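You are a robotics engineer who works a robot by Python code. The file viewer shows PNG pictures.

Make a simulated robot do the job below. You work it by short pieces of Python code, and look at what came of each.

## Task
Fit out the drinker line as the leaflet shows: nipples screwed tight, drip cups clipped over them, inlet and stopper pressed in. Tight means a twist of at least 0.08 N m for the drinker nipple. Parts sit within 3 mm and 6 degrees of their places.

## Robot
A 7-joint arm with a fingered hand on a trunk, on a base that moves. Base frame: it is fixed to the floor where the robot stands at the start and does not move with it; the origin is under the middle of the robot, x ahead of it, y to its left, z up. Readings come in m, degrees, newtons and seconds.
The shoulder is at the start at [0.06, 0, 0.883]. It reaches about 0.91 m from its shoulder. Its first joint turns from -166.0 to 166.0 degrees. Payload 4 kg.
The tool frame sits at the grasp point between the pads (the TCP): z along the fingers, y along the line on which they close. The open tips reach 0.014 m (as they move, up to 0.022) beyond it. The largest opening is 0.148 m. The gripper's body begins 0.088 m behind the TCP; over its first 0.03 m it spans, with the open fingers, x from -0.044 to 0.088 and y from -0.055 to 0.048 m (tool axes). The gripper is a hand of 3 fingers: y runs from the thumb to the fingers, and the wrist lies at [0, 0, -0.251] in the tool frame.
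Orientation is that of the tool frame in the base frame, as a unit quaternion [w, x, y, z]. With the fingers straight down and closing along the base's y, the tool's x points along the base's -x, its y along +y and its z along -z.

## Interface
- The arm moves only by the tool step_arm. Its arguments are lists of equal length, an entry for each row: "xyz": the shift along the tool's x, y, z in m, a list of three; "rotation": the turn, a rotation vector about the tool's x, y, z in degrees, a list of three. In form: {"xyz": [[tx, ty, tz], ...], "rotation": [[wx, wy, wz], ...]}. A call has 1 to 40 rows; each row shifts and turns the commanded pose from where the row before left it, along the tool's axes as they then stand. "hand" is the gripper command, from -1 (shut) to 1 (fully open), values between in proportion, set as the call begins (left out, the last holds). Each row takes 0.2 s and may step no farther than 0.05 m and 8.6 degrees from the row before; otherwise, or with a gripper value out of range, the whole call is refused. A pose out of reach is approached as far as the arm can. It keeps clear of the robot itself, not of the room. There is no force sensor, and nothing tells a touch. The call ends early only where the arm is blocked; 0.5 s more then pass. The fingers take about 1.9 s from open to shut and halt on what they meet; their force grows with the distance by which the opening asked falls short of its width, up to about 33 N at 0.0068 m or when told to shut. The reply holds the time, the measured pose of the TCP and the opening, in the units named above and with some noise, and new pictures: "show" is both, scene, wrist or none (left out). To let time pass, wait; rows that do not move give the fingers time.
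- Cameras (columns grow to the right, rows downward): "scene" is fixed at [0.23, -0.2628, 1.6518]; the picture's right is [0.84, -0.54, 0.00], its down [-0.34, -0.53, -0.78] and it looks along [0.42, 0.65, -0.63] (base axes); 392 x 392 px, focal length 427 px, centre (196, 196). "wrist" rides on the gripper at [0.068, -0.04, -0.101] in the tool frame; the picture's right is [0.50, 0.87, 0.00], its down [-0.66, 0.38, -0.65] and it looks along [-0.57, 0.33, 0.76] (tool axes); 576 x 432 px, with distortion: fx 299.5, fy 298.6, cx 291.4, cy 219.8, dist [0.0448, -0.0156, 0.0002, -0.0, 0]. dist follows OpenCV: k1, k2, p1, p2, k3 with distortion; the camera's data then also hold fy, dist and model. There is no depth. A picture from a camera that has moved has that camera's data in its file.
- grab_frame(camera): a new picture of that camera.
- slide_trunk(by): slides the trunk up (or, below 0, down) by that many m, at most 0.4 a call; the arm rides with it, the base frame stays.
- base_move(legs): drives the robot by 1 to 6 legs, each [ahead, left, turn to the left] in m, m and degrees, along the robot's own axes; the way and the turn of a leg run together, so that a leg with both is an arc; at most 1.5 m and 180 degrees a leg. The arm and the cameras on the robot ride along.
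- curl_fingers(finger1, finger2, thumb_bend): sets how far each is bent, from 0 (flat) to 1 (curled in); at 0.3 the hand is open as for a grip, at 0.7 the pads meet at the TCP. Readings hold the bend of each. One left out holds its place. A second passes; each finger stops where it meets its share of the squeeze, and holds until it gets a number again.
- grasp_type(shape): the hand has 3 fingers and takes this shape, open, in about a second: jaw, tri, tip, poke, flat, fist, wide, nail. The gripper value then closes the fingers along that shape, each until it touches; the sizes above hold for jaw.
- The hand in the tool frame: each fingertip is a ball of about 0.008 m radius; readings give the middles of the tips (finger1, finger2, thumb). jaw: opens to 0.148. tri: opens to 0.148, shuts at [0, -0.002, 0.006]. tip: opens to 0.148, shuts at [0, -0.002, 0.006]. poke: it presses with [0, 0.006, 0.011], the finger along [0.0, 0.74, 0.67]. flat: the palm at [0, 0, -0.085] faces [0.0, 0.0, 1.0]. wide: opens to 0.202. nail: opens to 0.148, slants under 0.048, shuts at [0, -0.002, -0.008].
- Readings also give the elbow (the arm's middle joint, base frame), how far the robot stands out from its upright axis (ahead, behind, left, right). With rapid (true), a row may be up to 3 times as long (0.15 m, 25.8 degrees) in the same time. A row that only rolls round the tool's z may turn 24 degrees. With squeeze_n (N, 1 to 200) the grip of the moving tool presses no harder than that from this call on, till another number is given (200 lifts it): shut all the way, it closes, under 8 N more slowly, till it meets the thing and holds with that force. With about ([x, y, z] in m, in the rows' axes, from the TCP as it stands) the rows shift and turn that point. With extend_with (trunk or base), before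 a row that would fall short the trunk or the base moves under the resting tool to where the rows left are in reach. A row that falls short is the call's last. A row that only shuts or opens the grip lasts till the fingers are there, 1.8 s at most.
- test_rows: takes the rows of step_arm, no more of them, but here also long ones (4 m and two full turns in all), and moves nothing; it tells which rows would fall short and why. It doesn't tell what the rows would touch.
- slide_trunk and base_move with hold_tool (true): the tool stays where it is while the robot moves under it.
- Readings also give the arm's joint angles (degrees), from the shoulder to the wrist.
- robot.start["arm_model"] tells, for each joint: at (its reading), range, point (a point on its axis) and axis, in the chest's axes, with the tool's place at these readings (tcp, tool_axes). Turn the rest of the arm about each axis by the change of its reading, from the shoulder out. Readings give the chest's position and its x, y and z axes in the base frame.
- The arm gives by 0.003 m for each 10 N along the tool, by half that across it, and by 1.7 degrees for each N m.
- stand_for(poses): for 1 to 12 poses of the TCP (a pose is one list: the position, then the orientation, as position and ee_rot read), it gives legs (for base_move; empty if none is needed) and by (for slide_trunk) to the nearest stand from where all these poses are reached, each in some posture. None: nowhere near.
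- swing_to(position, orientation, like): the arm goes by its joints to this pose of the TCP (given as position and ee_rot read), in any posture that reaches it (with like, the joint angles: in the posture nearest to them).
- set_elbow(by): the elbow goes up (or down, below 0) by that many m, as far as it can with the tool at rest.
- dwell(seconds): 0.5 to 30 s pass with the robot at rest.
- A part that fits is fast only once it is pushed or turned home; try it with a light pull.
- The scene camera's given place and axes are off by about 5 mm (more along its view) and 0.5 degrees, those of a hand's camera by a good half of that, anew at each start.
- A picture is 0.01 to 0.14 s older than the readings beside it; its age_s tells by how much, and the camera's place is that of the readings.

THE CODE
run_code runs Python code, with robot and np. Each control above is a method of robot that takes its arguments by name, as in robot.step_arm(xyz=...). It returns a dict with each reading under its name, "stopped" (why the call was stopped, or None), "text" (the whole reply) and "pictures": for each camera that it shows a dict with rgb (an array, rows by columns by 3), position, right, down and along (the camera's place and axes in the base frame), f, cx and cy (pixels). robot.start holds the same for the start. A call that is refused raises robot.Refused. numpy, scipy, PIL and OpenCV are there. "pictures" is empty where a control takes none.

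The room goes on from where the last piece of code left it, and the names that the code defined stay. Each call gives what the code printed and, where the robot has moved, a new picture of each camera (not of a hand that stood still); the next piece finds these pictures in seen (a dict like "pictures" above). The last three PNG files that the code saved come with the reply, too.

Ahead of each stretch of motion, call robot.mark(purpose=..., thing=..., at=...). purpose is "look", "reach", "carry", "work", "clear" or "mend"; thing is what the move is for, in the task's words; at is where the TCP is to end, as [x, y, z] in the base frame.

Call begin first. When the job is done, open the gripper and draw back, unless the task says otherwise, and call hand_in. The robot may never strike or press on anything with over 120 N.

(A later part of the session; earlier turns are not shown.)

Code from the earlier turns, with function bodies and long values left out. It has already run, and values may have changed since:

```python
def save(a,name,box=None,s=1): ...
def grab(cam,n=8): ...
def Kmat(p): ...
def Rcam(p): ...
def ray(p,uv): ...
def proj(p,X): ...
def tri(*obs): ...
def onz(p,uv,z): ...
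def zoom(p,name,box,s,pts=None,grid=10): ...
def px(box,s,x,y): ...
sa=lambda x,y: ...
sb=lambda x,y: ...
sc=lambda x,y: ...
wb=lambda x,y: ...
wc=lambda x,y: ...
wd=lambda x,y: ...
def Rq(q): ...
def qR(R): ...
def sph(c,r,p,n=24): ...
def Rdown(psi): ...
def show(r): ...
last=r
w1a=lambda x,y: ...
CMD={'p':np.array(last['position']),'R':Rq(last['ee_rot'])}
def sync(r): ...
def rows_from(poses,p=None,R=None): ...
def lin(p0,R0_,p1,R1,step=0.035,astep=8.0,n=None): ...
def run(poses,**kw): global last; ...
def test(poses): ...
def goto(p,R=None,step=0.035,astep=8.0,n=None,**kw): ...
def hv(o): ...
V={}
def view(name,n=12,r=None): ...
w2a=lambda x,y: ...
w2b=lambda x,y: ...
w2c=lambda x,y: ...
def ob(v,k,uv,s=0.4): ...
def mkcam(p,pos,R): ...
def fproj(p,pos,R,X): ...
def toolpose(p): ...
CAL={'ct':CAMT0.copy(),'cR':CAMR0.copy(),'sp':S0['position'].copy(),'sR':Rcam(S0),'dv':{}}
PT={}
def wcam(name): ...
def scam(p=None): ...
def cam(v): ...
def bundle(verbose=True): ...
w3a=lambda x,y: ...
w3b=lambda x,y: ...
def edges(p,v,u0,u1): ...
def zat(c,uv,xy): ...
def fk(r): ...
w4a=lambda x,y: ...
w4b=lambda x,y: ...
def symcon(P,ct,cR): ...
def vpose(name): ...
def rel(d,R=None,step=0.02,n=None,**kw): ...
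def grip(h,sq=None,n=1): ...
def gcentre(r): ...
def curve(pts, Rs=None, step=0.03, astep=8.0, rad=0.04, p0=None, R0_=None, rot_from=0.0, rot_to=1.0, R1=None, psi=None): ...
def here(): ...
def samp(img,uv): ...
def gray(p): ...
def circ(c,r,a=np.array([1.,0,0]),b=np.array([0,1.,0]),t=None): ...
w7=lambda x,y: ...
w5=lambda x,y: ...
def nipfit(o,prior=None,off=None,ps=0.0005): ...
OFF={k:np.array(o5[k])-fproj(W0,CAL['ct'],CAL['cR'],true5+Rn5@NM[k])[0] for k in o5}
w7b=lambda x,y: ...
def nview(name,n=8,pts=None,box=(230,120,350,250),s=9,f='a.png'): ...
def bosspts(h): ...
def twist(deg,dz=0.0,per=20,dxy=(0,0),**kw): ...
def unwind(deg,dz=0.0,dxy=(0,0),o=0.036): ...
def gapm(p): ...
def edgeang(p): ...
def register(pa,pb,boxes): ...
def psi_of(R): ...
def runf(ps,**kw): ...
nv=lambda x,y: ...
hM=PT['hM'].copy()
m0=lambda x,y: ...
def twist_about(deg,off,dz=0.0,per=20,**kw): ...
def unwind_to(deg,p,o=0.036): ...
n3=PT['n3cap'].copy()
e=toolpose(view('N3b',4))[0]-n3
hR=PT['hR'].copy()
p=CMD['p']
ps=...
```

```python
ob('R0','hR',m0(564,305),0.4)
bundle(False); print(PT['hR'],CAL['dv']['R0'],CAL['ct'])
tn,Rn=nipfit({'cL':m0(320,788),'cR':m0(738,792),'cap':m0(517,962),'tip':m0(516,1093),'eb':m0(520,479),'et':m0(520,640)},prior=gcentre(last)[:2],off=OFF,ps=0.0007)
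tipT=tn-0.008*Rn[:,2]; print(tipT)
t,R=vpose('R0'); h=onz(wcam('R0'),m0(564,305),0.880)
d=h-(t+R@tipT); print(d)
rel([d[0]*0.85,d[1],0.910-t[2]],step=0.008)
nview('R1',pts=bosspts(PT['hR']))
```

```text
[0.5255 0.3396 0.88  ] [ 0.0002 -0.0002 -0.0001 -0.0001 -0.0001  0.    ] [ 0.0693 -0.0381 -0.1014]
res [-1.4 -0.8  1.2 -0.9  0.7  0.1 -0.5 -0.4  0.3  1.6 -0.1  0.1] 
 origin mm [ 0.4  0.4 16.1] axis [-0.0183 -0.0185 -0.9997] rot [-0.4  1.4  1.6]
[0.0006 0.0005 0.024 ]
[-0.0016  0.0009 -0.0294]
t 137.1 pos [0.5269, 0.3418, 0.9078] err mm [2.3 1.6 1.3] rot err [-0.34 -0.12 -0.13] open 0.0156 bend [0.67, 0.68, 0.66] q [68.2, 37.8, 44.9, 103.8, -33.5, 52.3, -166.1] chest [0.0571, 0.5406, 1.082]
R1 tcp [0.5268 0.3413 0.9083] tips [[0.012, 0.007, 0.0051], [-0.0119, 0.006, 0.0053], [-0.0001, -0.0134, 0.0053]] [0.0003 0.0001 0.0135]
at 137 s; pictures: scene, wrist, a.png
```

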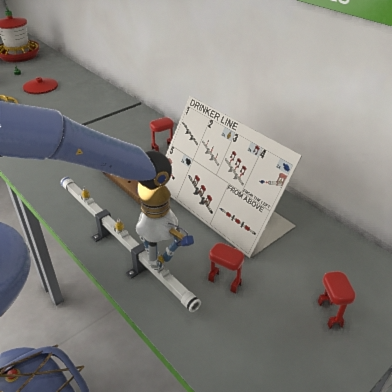

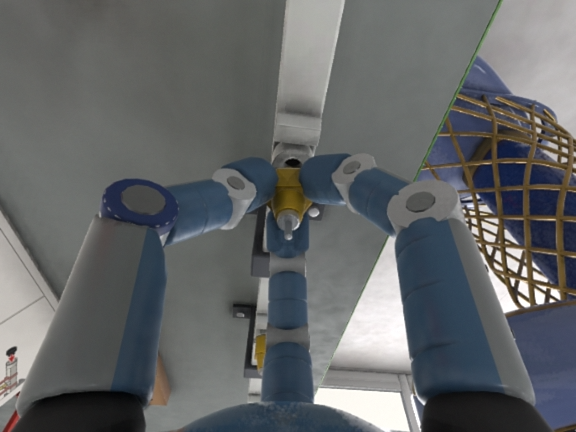

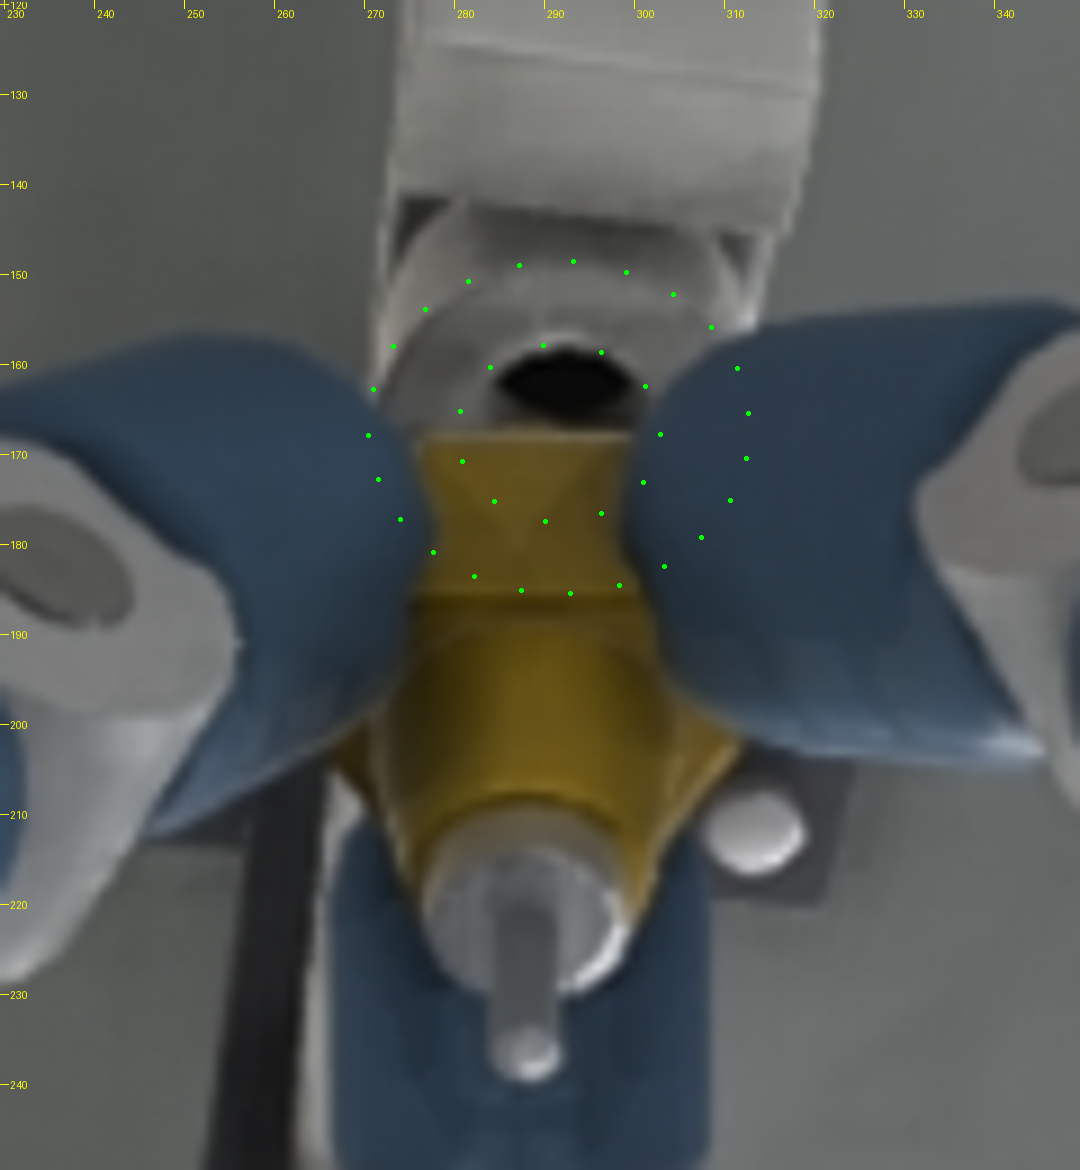

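```python
p=CMD['p']+[-0.0012,-0.0009,0]
run([(p+[0,0,-z],CMD['R']) for z in (0.001,0.0035,0.0065,0.0092)])
gapm(nview('R2',pts=bosspts(PT['hR'])))
```

```text
t 138.1 pos [0.5262, 0.34, 0.9024] err mm [2.8 0.7 5.1] rot err [-0.36 -0.28 -0.22] open 0.0158 bend [0.67, 0.68, 0.65] q [70.5, 39.7, 47.8, 104.4, -37.1, 52.3, -163.6] chest [0.0573, 0.5414, 1.0822]
R2 tcp [0.5256 0.3396 0.9025] tips [[0.0132, 0.0067, 0.0043], [-0.0107, 0.0057, 0.0044], [-0.0001, -0.0134, 0.0053]] [0.0015 0.     0.0134]
hex edge 167.5 rim 151.3 gap 16.2 px; corners [[267.0, 202.9], [310.0, 202.5]] lag 0.6
at 138 s; pictures: scene, wrist, a.png
```

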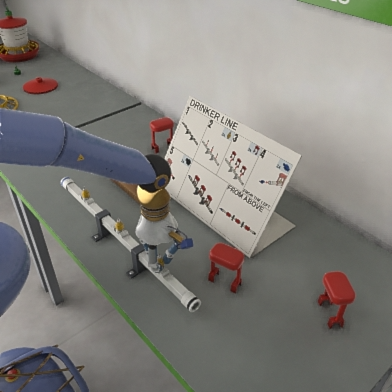

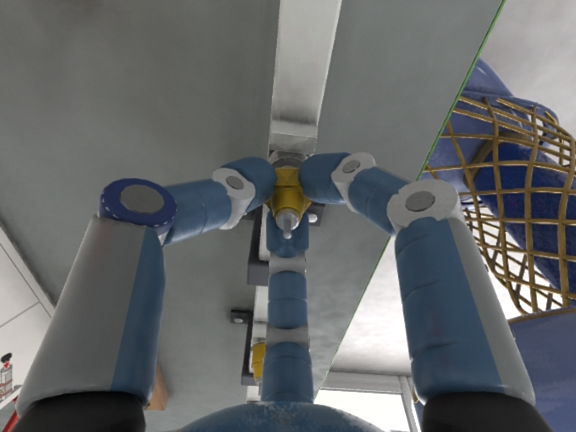

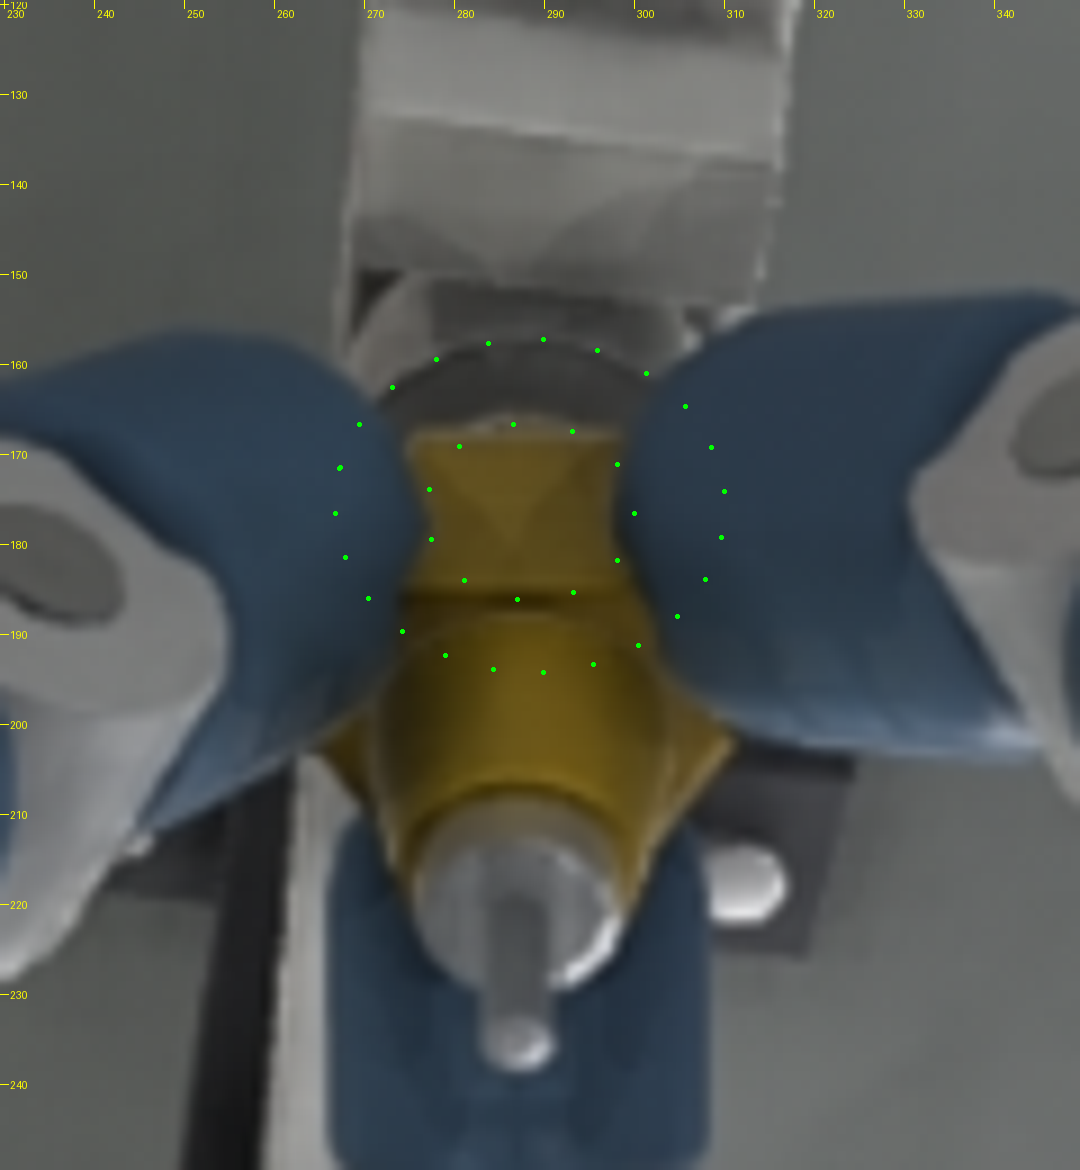

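```python
robot.mark(purpose='work',thing='drinker nipple',at=[hR[0],hR[1],0.897])
twist(114,-0.0001,per=19,dxy=(0.0008,0)); view('R3a'); zoom(V['R3a'],'b.png',(0,0,576,432),2,grid=50)
twist(261,-0.0003,per=19)
gapm(nview('R3',pts=bosspts(PT['hR']))); print(CMD['p'])
print([l for l in last['text'].split('\n') if 'allow' in l])
```

```text
t 139.8 pos [0.5268, 0.3386, 0.9013] err mm [ 2.6 -0.7  4.1] rot err [-0.07 -0.22  0.3 ] open 0.0167 bend [0.67, 0.68, 0.65] q [50.9, 32.2, 20.4, 103.9, -15.0, 46.3, -67.3] chest [0.0573, 0.5413, 1.082]
t 143.1 pos [0.5263, 0.3396, 0.8991] err mm [2.1 0.3 2.2] rot err [ 0.06 -0.1   0.18] open 0.0164 bend [0.67, 0.68, 0.65] q [4.0, 37.6, -41.5, 103.9, 31.7, 50.7, 156.4] chest [0.056, 0.5408, 1.0818]
R3 tcp [0.526  0.3394 0.8994] tips [[0.012, 0.0074, 0.0057], [-0.0122, 0.0052, 0.005], [0.0005, -0.014, 0.0034]] [ 0.0005 -0.0002  0.0138]
hex edge 168.7 rim 153.7 gap 15.0 px; corners [[266.0, 204.1], [311.0, 203.2]] lag 1.3
[0.5242 0.3393 0.8969]
["joints allow a turn about the tool's z of: [40.0, -360.0]"]
at 143 s; pictures: scene, wrist, b.png, a.png
```

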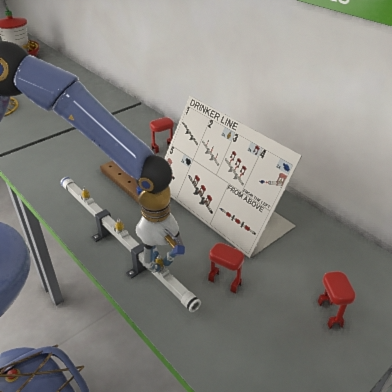

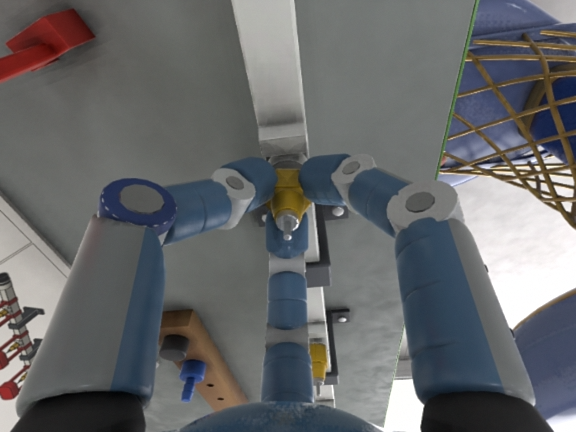

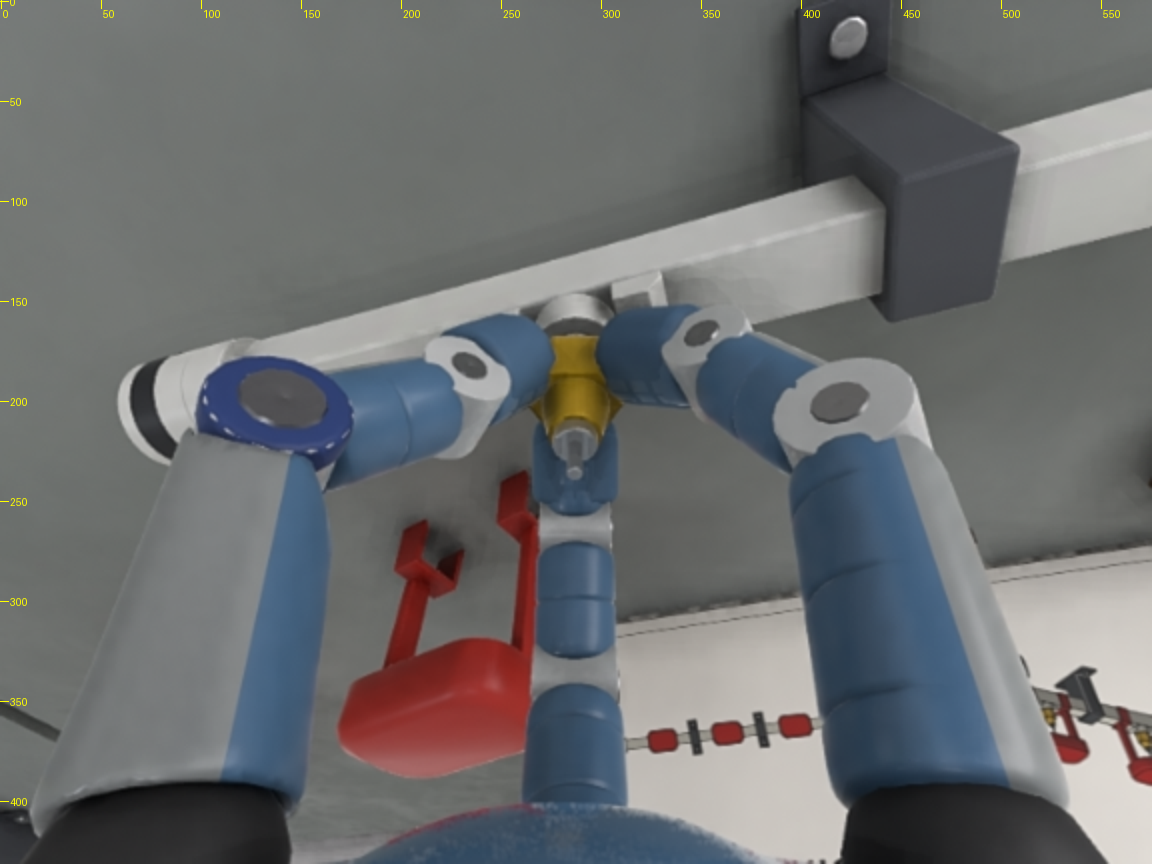

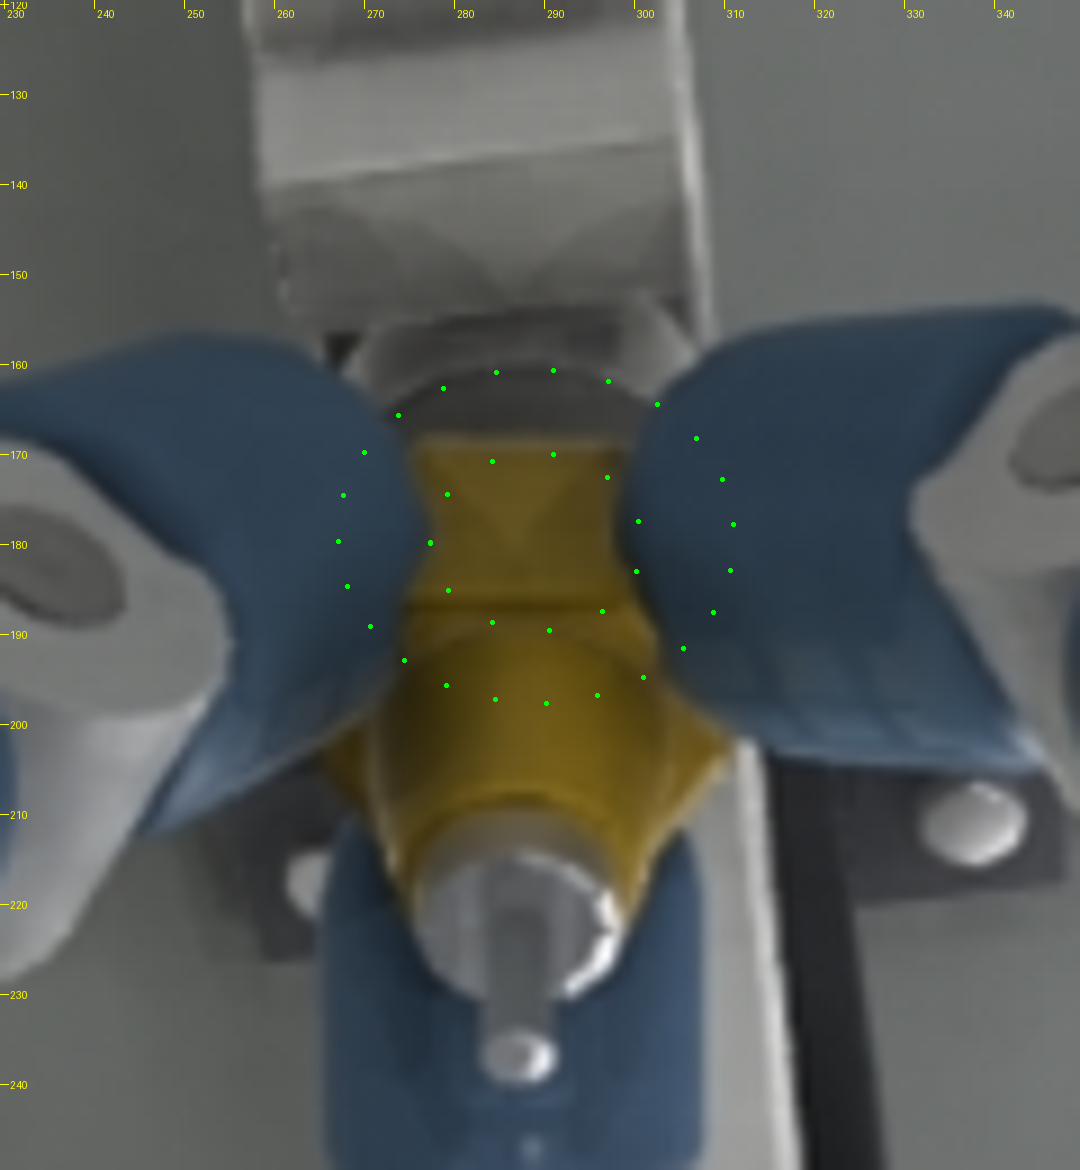

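```python
def okc(h):
    e=np.array(last['position'])-h; print(e); assert np.hypot(e[0],e[1])<0.003
unwind_to(360,[0.5240,0.3395,0.8982]); okc(PT['hR'])
grip(-1,18); twist(140,-0.0005,per=20); view('R4a'); zoom(V['R4a'],'b.png',(0,0,576,432),2,grid=50)
twist(220,-0.0007,per=20)
unwind_to(360,[0.5240,0.3395,0.8975]); okc(PT['hR'])
grip(-1,18); twist(200,-0.0006,per=20); view('R5a'); zoom(V['R5a'],'c.png',(0,0,576,432),2,grid=50)
twist(160,-0.0005,per=20)
gapm(nview('R5',pts=bosspts(PT['hR'])))
```

```text
t 147.8 pos [0.5259, 0.3401, 0.8995] err mm [1.9 0.6 1.3] rot err [-0.31  0.08  0.34] open 0.0357 bend [0.61, 0.61, 0.61] q [67.9, 38.3, 44.0, 104.1, -33.8, 51.4, -151.5] chest [0.0561, 0.5409, 1.0815]
[0.0004 0.0005 0.0195]
t 149.4 pos [0.5261, 0.3396, 0.8986] err mm [2.1 0.1 0.4] rot err [-0.31  0.08 -0.07] open 0.0122 bend [0.67, 0.67, 0.66] q [67.9, 38.4, 43.8, 104.1, -33.7, 51.3, -151.3] chest [0.0562, 0.5406, 1.0814]
[[0.0118, 0.007, 0.0062], [-0.0122, 0.007, 0.0052], [-0.0005, -0.0143, 0.0055]]
t 151.3 pos [0.526, 0.3387, 0.8991] err mm [ 2.  -0.8  1.4] rot err [-0.18  0.15 -0.45] open 0.0123 bend [0.67, 0.67, 0.66] q [42.4, 31.1, 9.6, 104.0, -7.4, 45.4, -31.6] chest [0.0563, 0.5403, 1.0815]
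t 153.9 pos [0.5251, 0.3392, 0.8993] err mm [ 1.1 -0.3  2.3] rot err [-0.24 -0.27 -0.33] open 0.0122 bend [0.67, 0.67, 0.66] q [4.5, 37.2, -40.5, 104.3, 30.9, 49.7, 157.4] chest [0.0562, 0.5407, 1.0816]
t 158.8 pos [0.5263, 0.3391, 0.8995] err mm [ 2.3 -0.4  2. ] rot err [-0.2  -0.12  0.08] open 0.0362 bend [0.61, 0.6, 0.6] q [67.5, 38.3, 43.3, 103.9, -33.2, 51.1, -152.1] chest [0.0561, 0.5407, 1.0817]
[ 0.0008 -0.0005  0.0195]
t 160.3 pos [0.5266, 0.3392, 0.8997] err mm [ 2.6 -0.3  2.2] rot err [-0.1  -0.06  0.18] open 0.0144 bend [0.67, 0.67, 0.66] q [67.5, 38.3, 43.2, 104.0, -33.2, 51.0, -151.9] chest [0.0563, 0.5406, 1.0816]
[[0.013, 0.0064, 0.0046], [-0.012, 0.0072, 0.006], [-0.0001, -0.0129, 0.0052]]
t 162.7 pos [0.525, 0.3391, 0.8981] err mm [ 1.  -0.4  1.2] rot err [-0.01  0.36 -0.14] open 0.0142 bend [0.67, 0.67, 0.67] q [32.1, 31.3, -3.8, 103.8, 2.6, 45.3, 20.0] chest [0.057, 0.5408, 1.0836]
t 164.8 pos [0.5266, 0.3396, 0.8983] err mm [2.6 0.1 1.9] rot err [-0.08 -0.31  0.02] open 0.0137 bend [0.67, 0.67, 0.67] q [4.3, 37.7, -40.9, 103.9, 31.5, 50.2, 156.8] chest [0.058, 0.5404, 1.0813]
R5 tcp [0.5261 0.339  0.8979] tips [[0.0117, 0.0064, 0.005], [-0.012, 0.0072, 0.006], [0.0003, -0.013, 0.0053]] [-0.0004  0.0004  0.0134]
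hex edge 169.3 rim 164.4 gap 4.9 px; corners [[267.0, 204.5], [312.0, 203.2]] lag 2.0
at 165 s; pictures: scene, wrist, b.png, c.png, a.png
```

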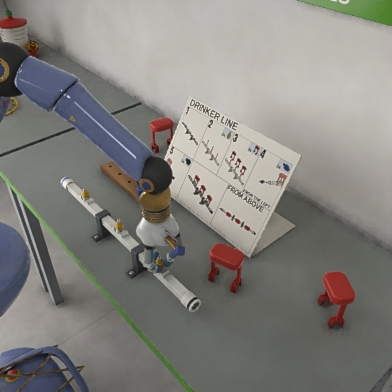

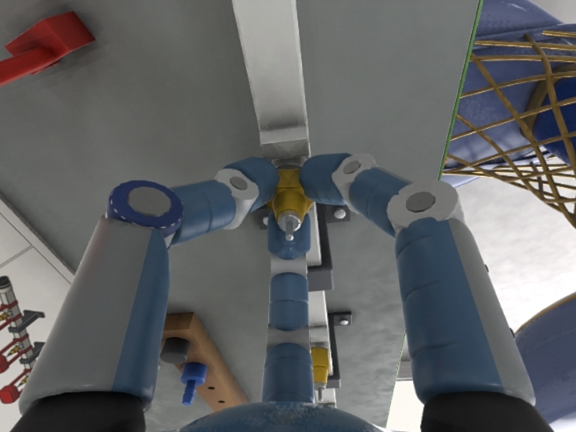

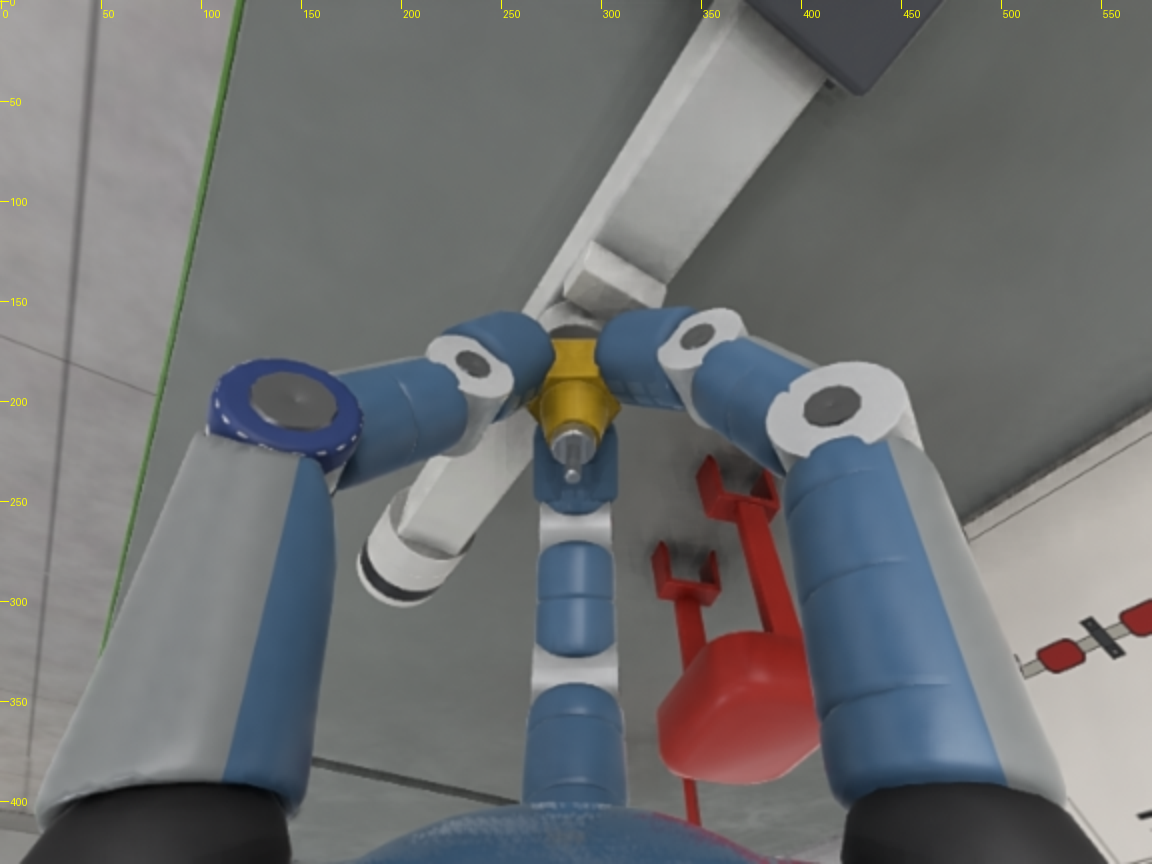

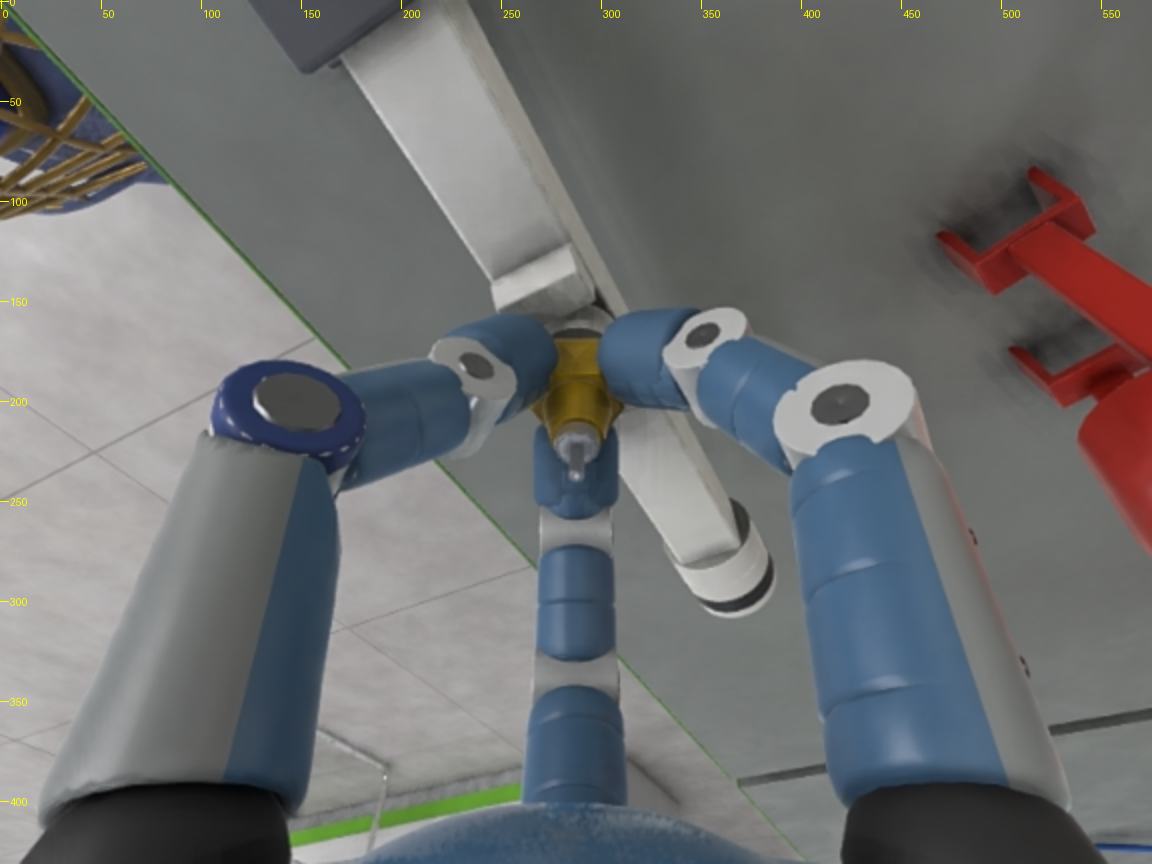

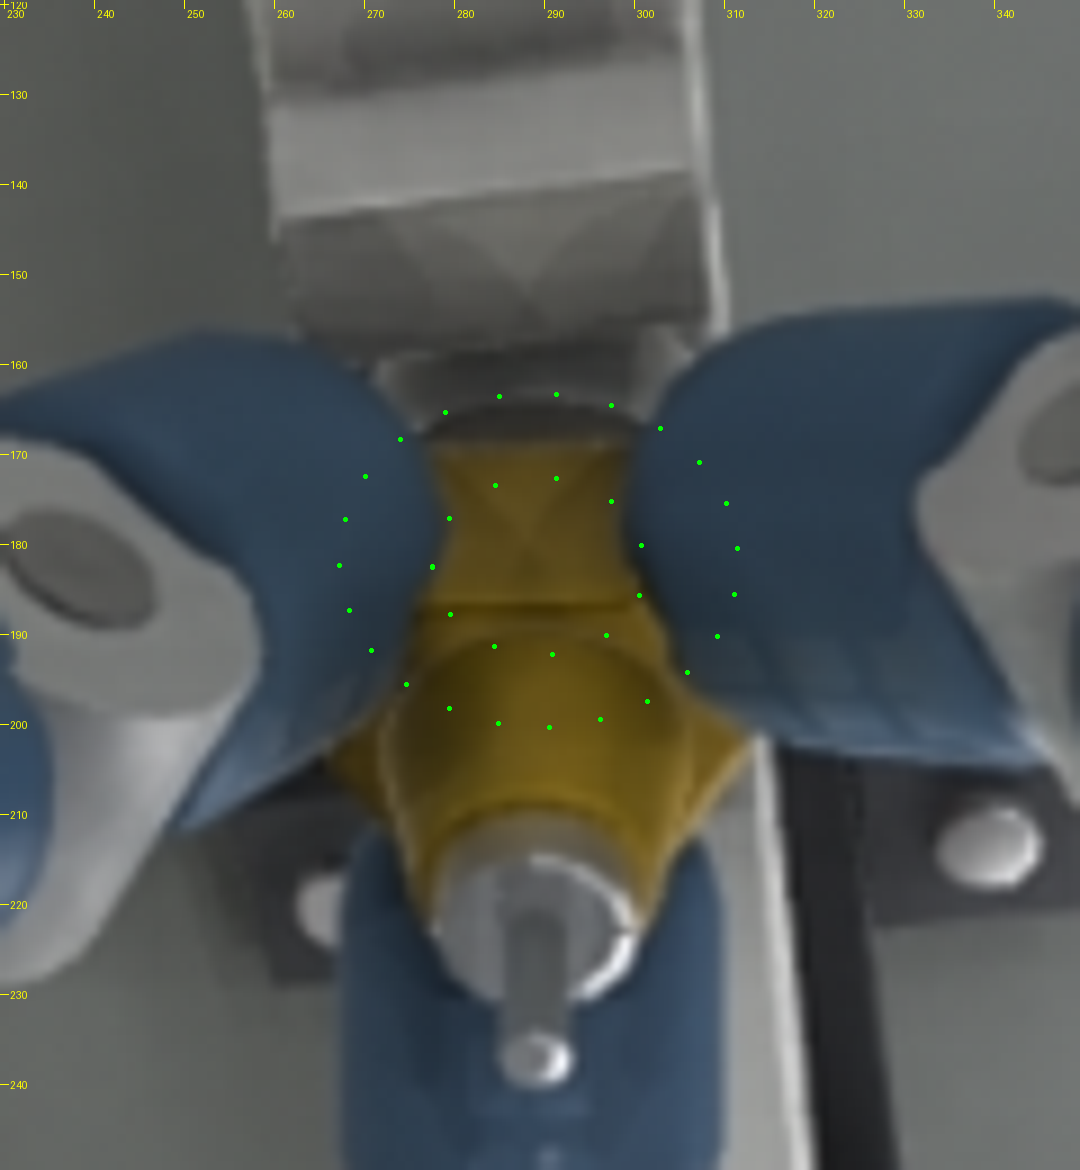

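```python
unwind_to(360,[0.5238,0.3395,0.8958]); okc(PT['hR'])
grip(-1,18); twist(360,-0.001,per=19)
gapm(nview('R6'))
print([l for l in last['text'].split('\n') if 'allow' in l])
```

```text
t 169.6 pos [0.5249, 0.3402, 0.8975] err mm [1.1 0.7 1.7] rot err [-0.26 -0.02  0.34] open 0.036 bend [0.6, 0.61, 0.61] q [67.5, 38.6, 43.5, 104.1, -33.9, 51.0, -151.6] chest [0.0581, 0.5406, 1.0816]
[-0.0006  0.0006  0.0175]
t 171.3 pos [0.5262, 0.3392, 0.8955] err mm [ 2.4 -0.3 -0.3] rot err [-0.26 -0.02 -0.07] open 0.0119 bend [0.67, 0.67, 0.67] q [67.4, 38.6, 43.3, 104.1, -33.8, 50.8, -151.3] chest [0.0584, 0.5405, 1.0816]
[[0.0124, 0.0077, 0.0064], [-0.0114, 0.0066, 0.0058], [0.0004, -0.013, 0.0063]]
t 175.6 pos [0.5264, 0.3412, 0.8945] err mm [ 2.6  1.7 -0.3] rot err [-0.08 -0.31 -0.17] open 0.0129 bend [0.66, 0.68, 0.67] q [3.9, 37.9, -41.1, 104.4, 32.2, 49.6, 156.6] chest [0.0583, 0.5408, 1.0817]
R6 tcp [0.5259 0.341  0.8947] tips [[0.0149, 0.0041, 0.0062], [-0.0091, 0.0088, 0.0054], [0.0004, -0.0143, 0.0066]] [ 0.0015 -0.0005  0.0138]
hex edge 167.4 rim 163.4 gap 4.0 px; corners [[268.0, 203.8], [313.0, 197.7]] lag 9.6
["joints allow a turn about the tool's z of: [40.0, -360.0]"]
at 176 s; pictures: scene, wrist, a.png
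```

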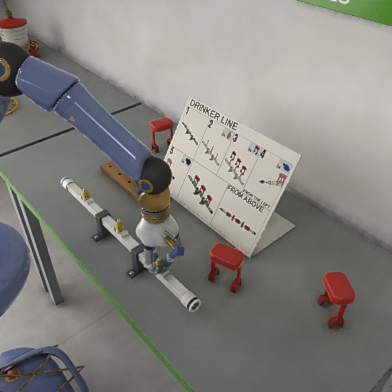

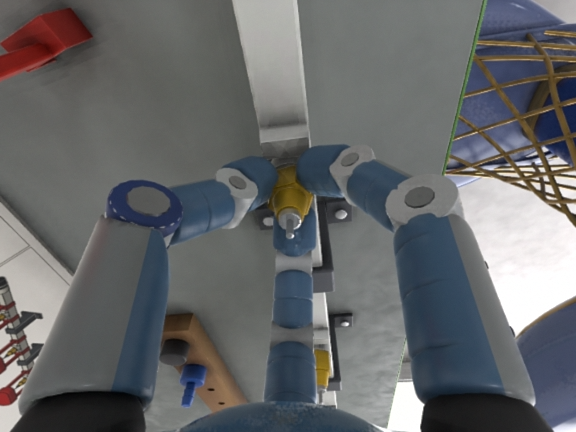

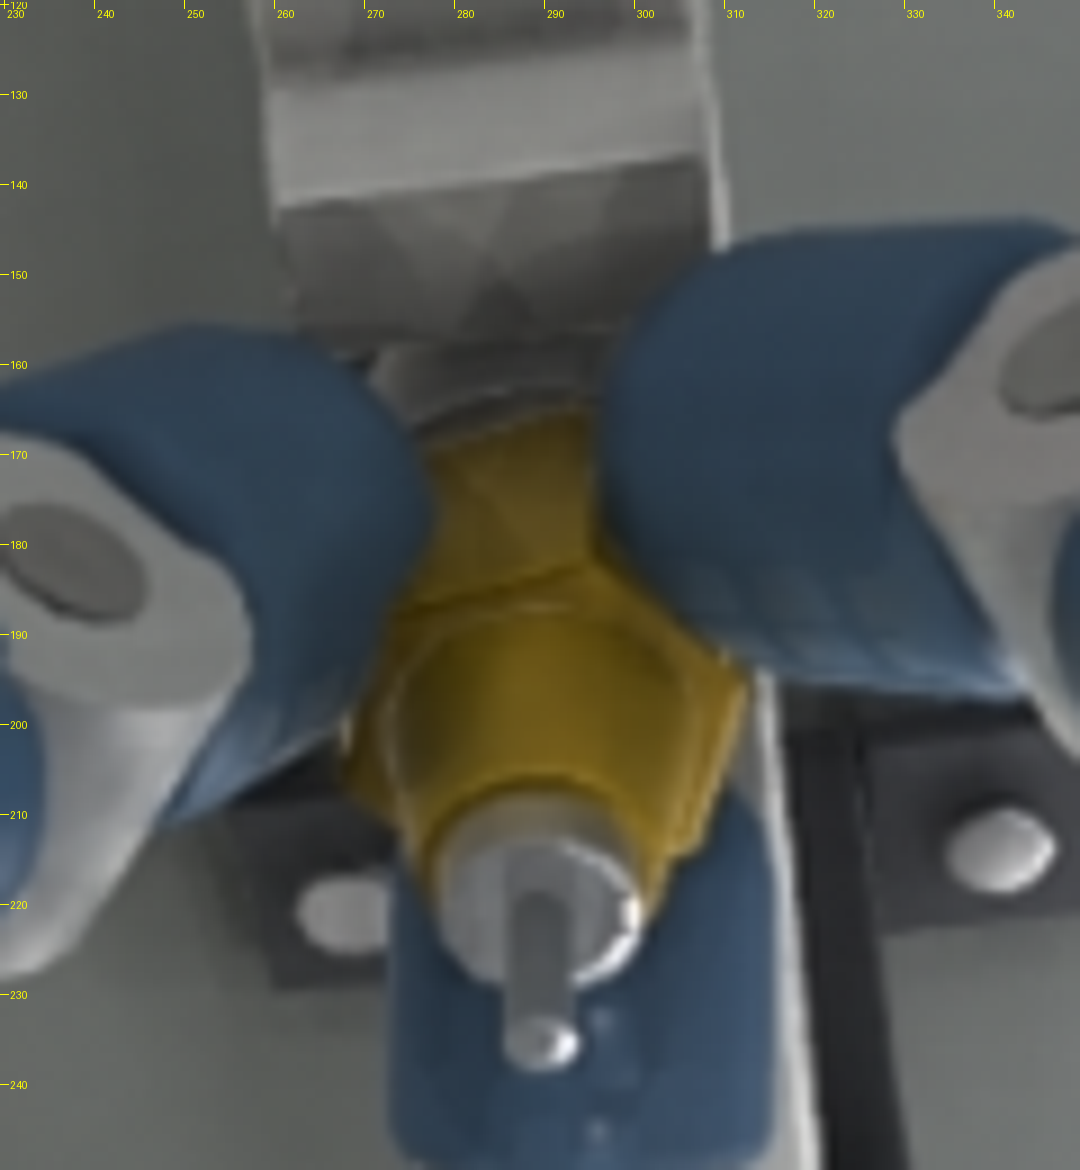

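```python
twist(23,0,per=8)
nview('R7')
```

```text
t 176.7 pos [0.5289, 0.341, 0.8951] err mm [5.1 1.5 0.3] rot err [-0.11 -0.04  0.68] open 0.013 bend [0.66, 0.69, 0.66] q [-3.5, 43.1, -52.3, 104.1, 41.6, 54.1, 172.0] chest [0.0584, 0.5408, 1.0811]
R7 tcp [0.5285 0.341  0.8956] tips [[0.0177, 0.0024, 0.0052], [-0.0061, 0.0105, 0.0038], [-0.0007, -0.0131, 0.0064]] [0.0035 0.0003 0.0134]
at 177 s; pictures: scene, wrist, a.png
```

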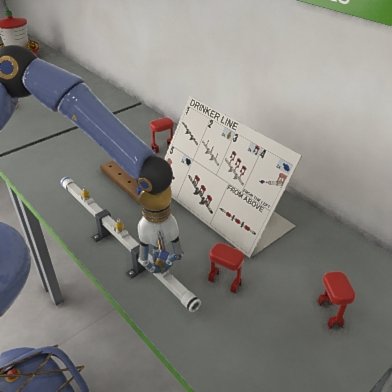

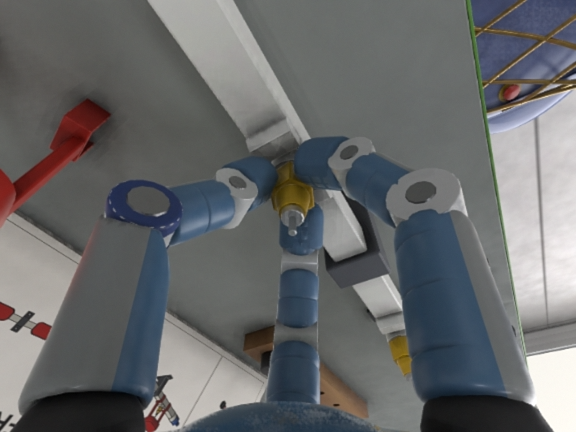

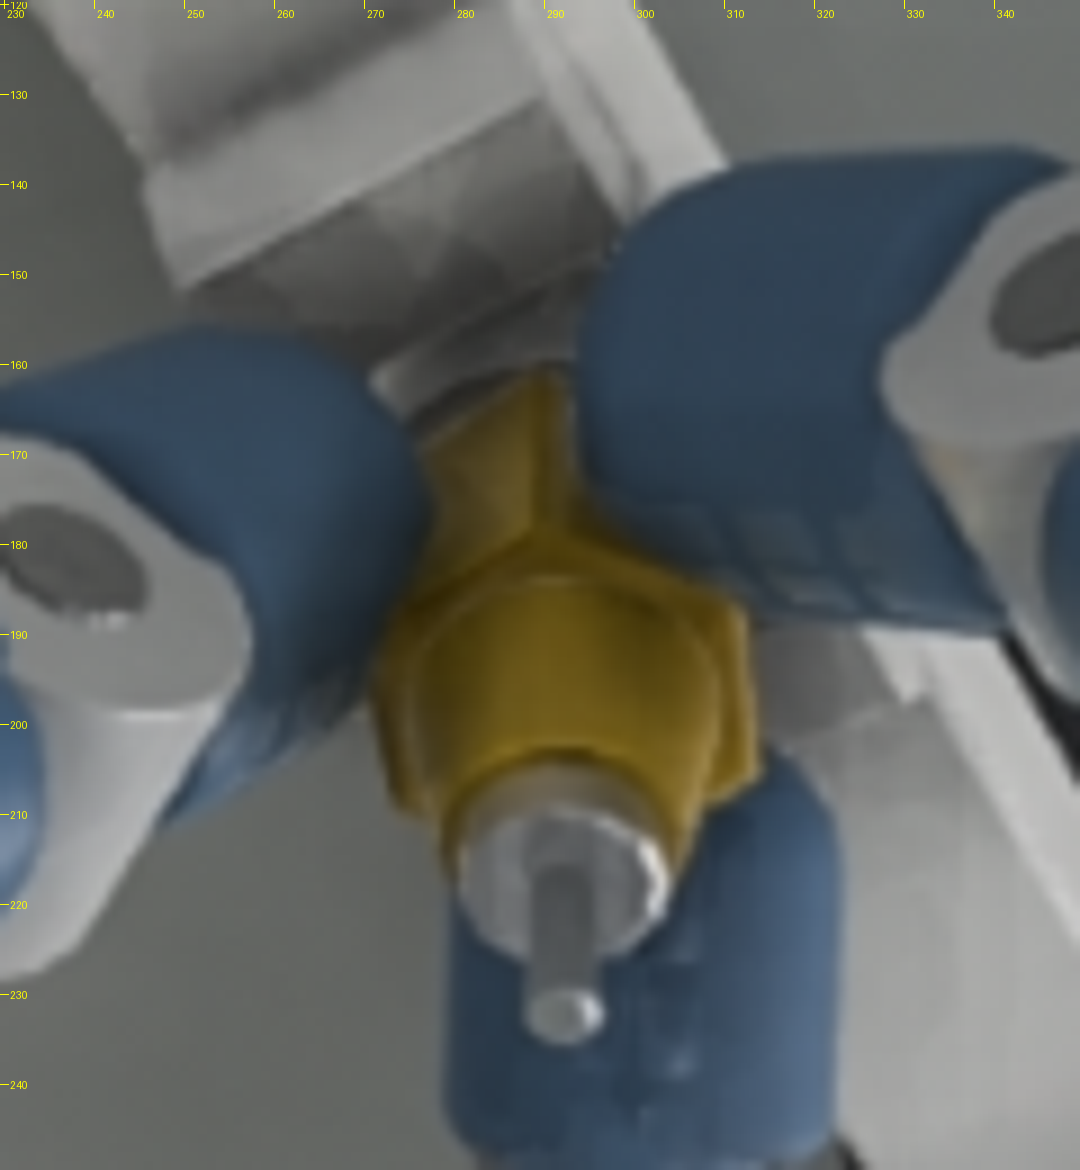

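```python
zoom(V['R3a'],'a.png',(160,225,280,395),8)
zoom(V['R4a'],'b.png',(315,215,425,400),7.5)
zoom(V['R5a'],'c.png',(455,70,576,230),8)
```

```text
at 177 s; pictures: a.png, b.png, c.png
```

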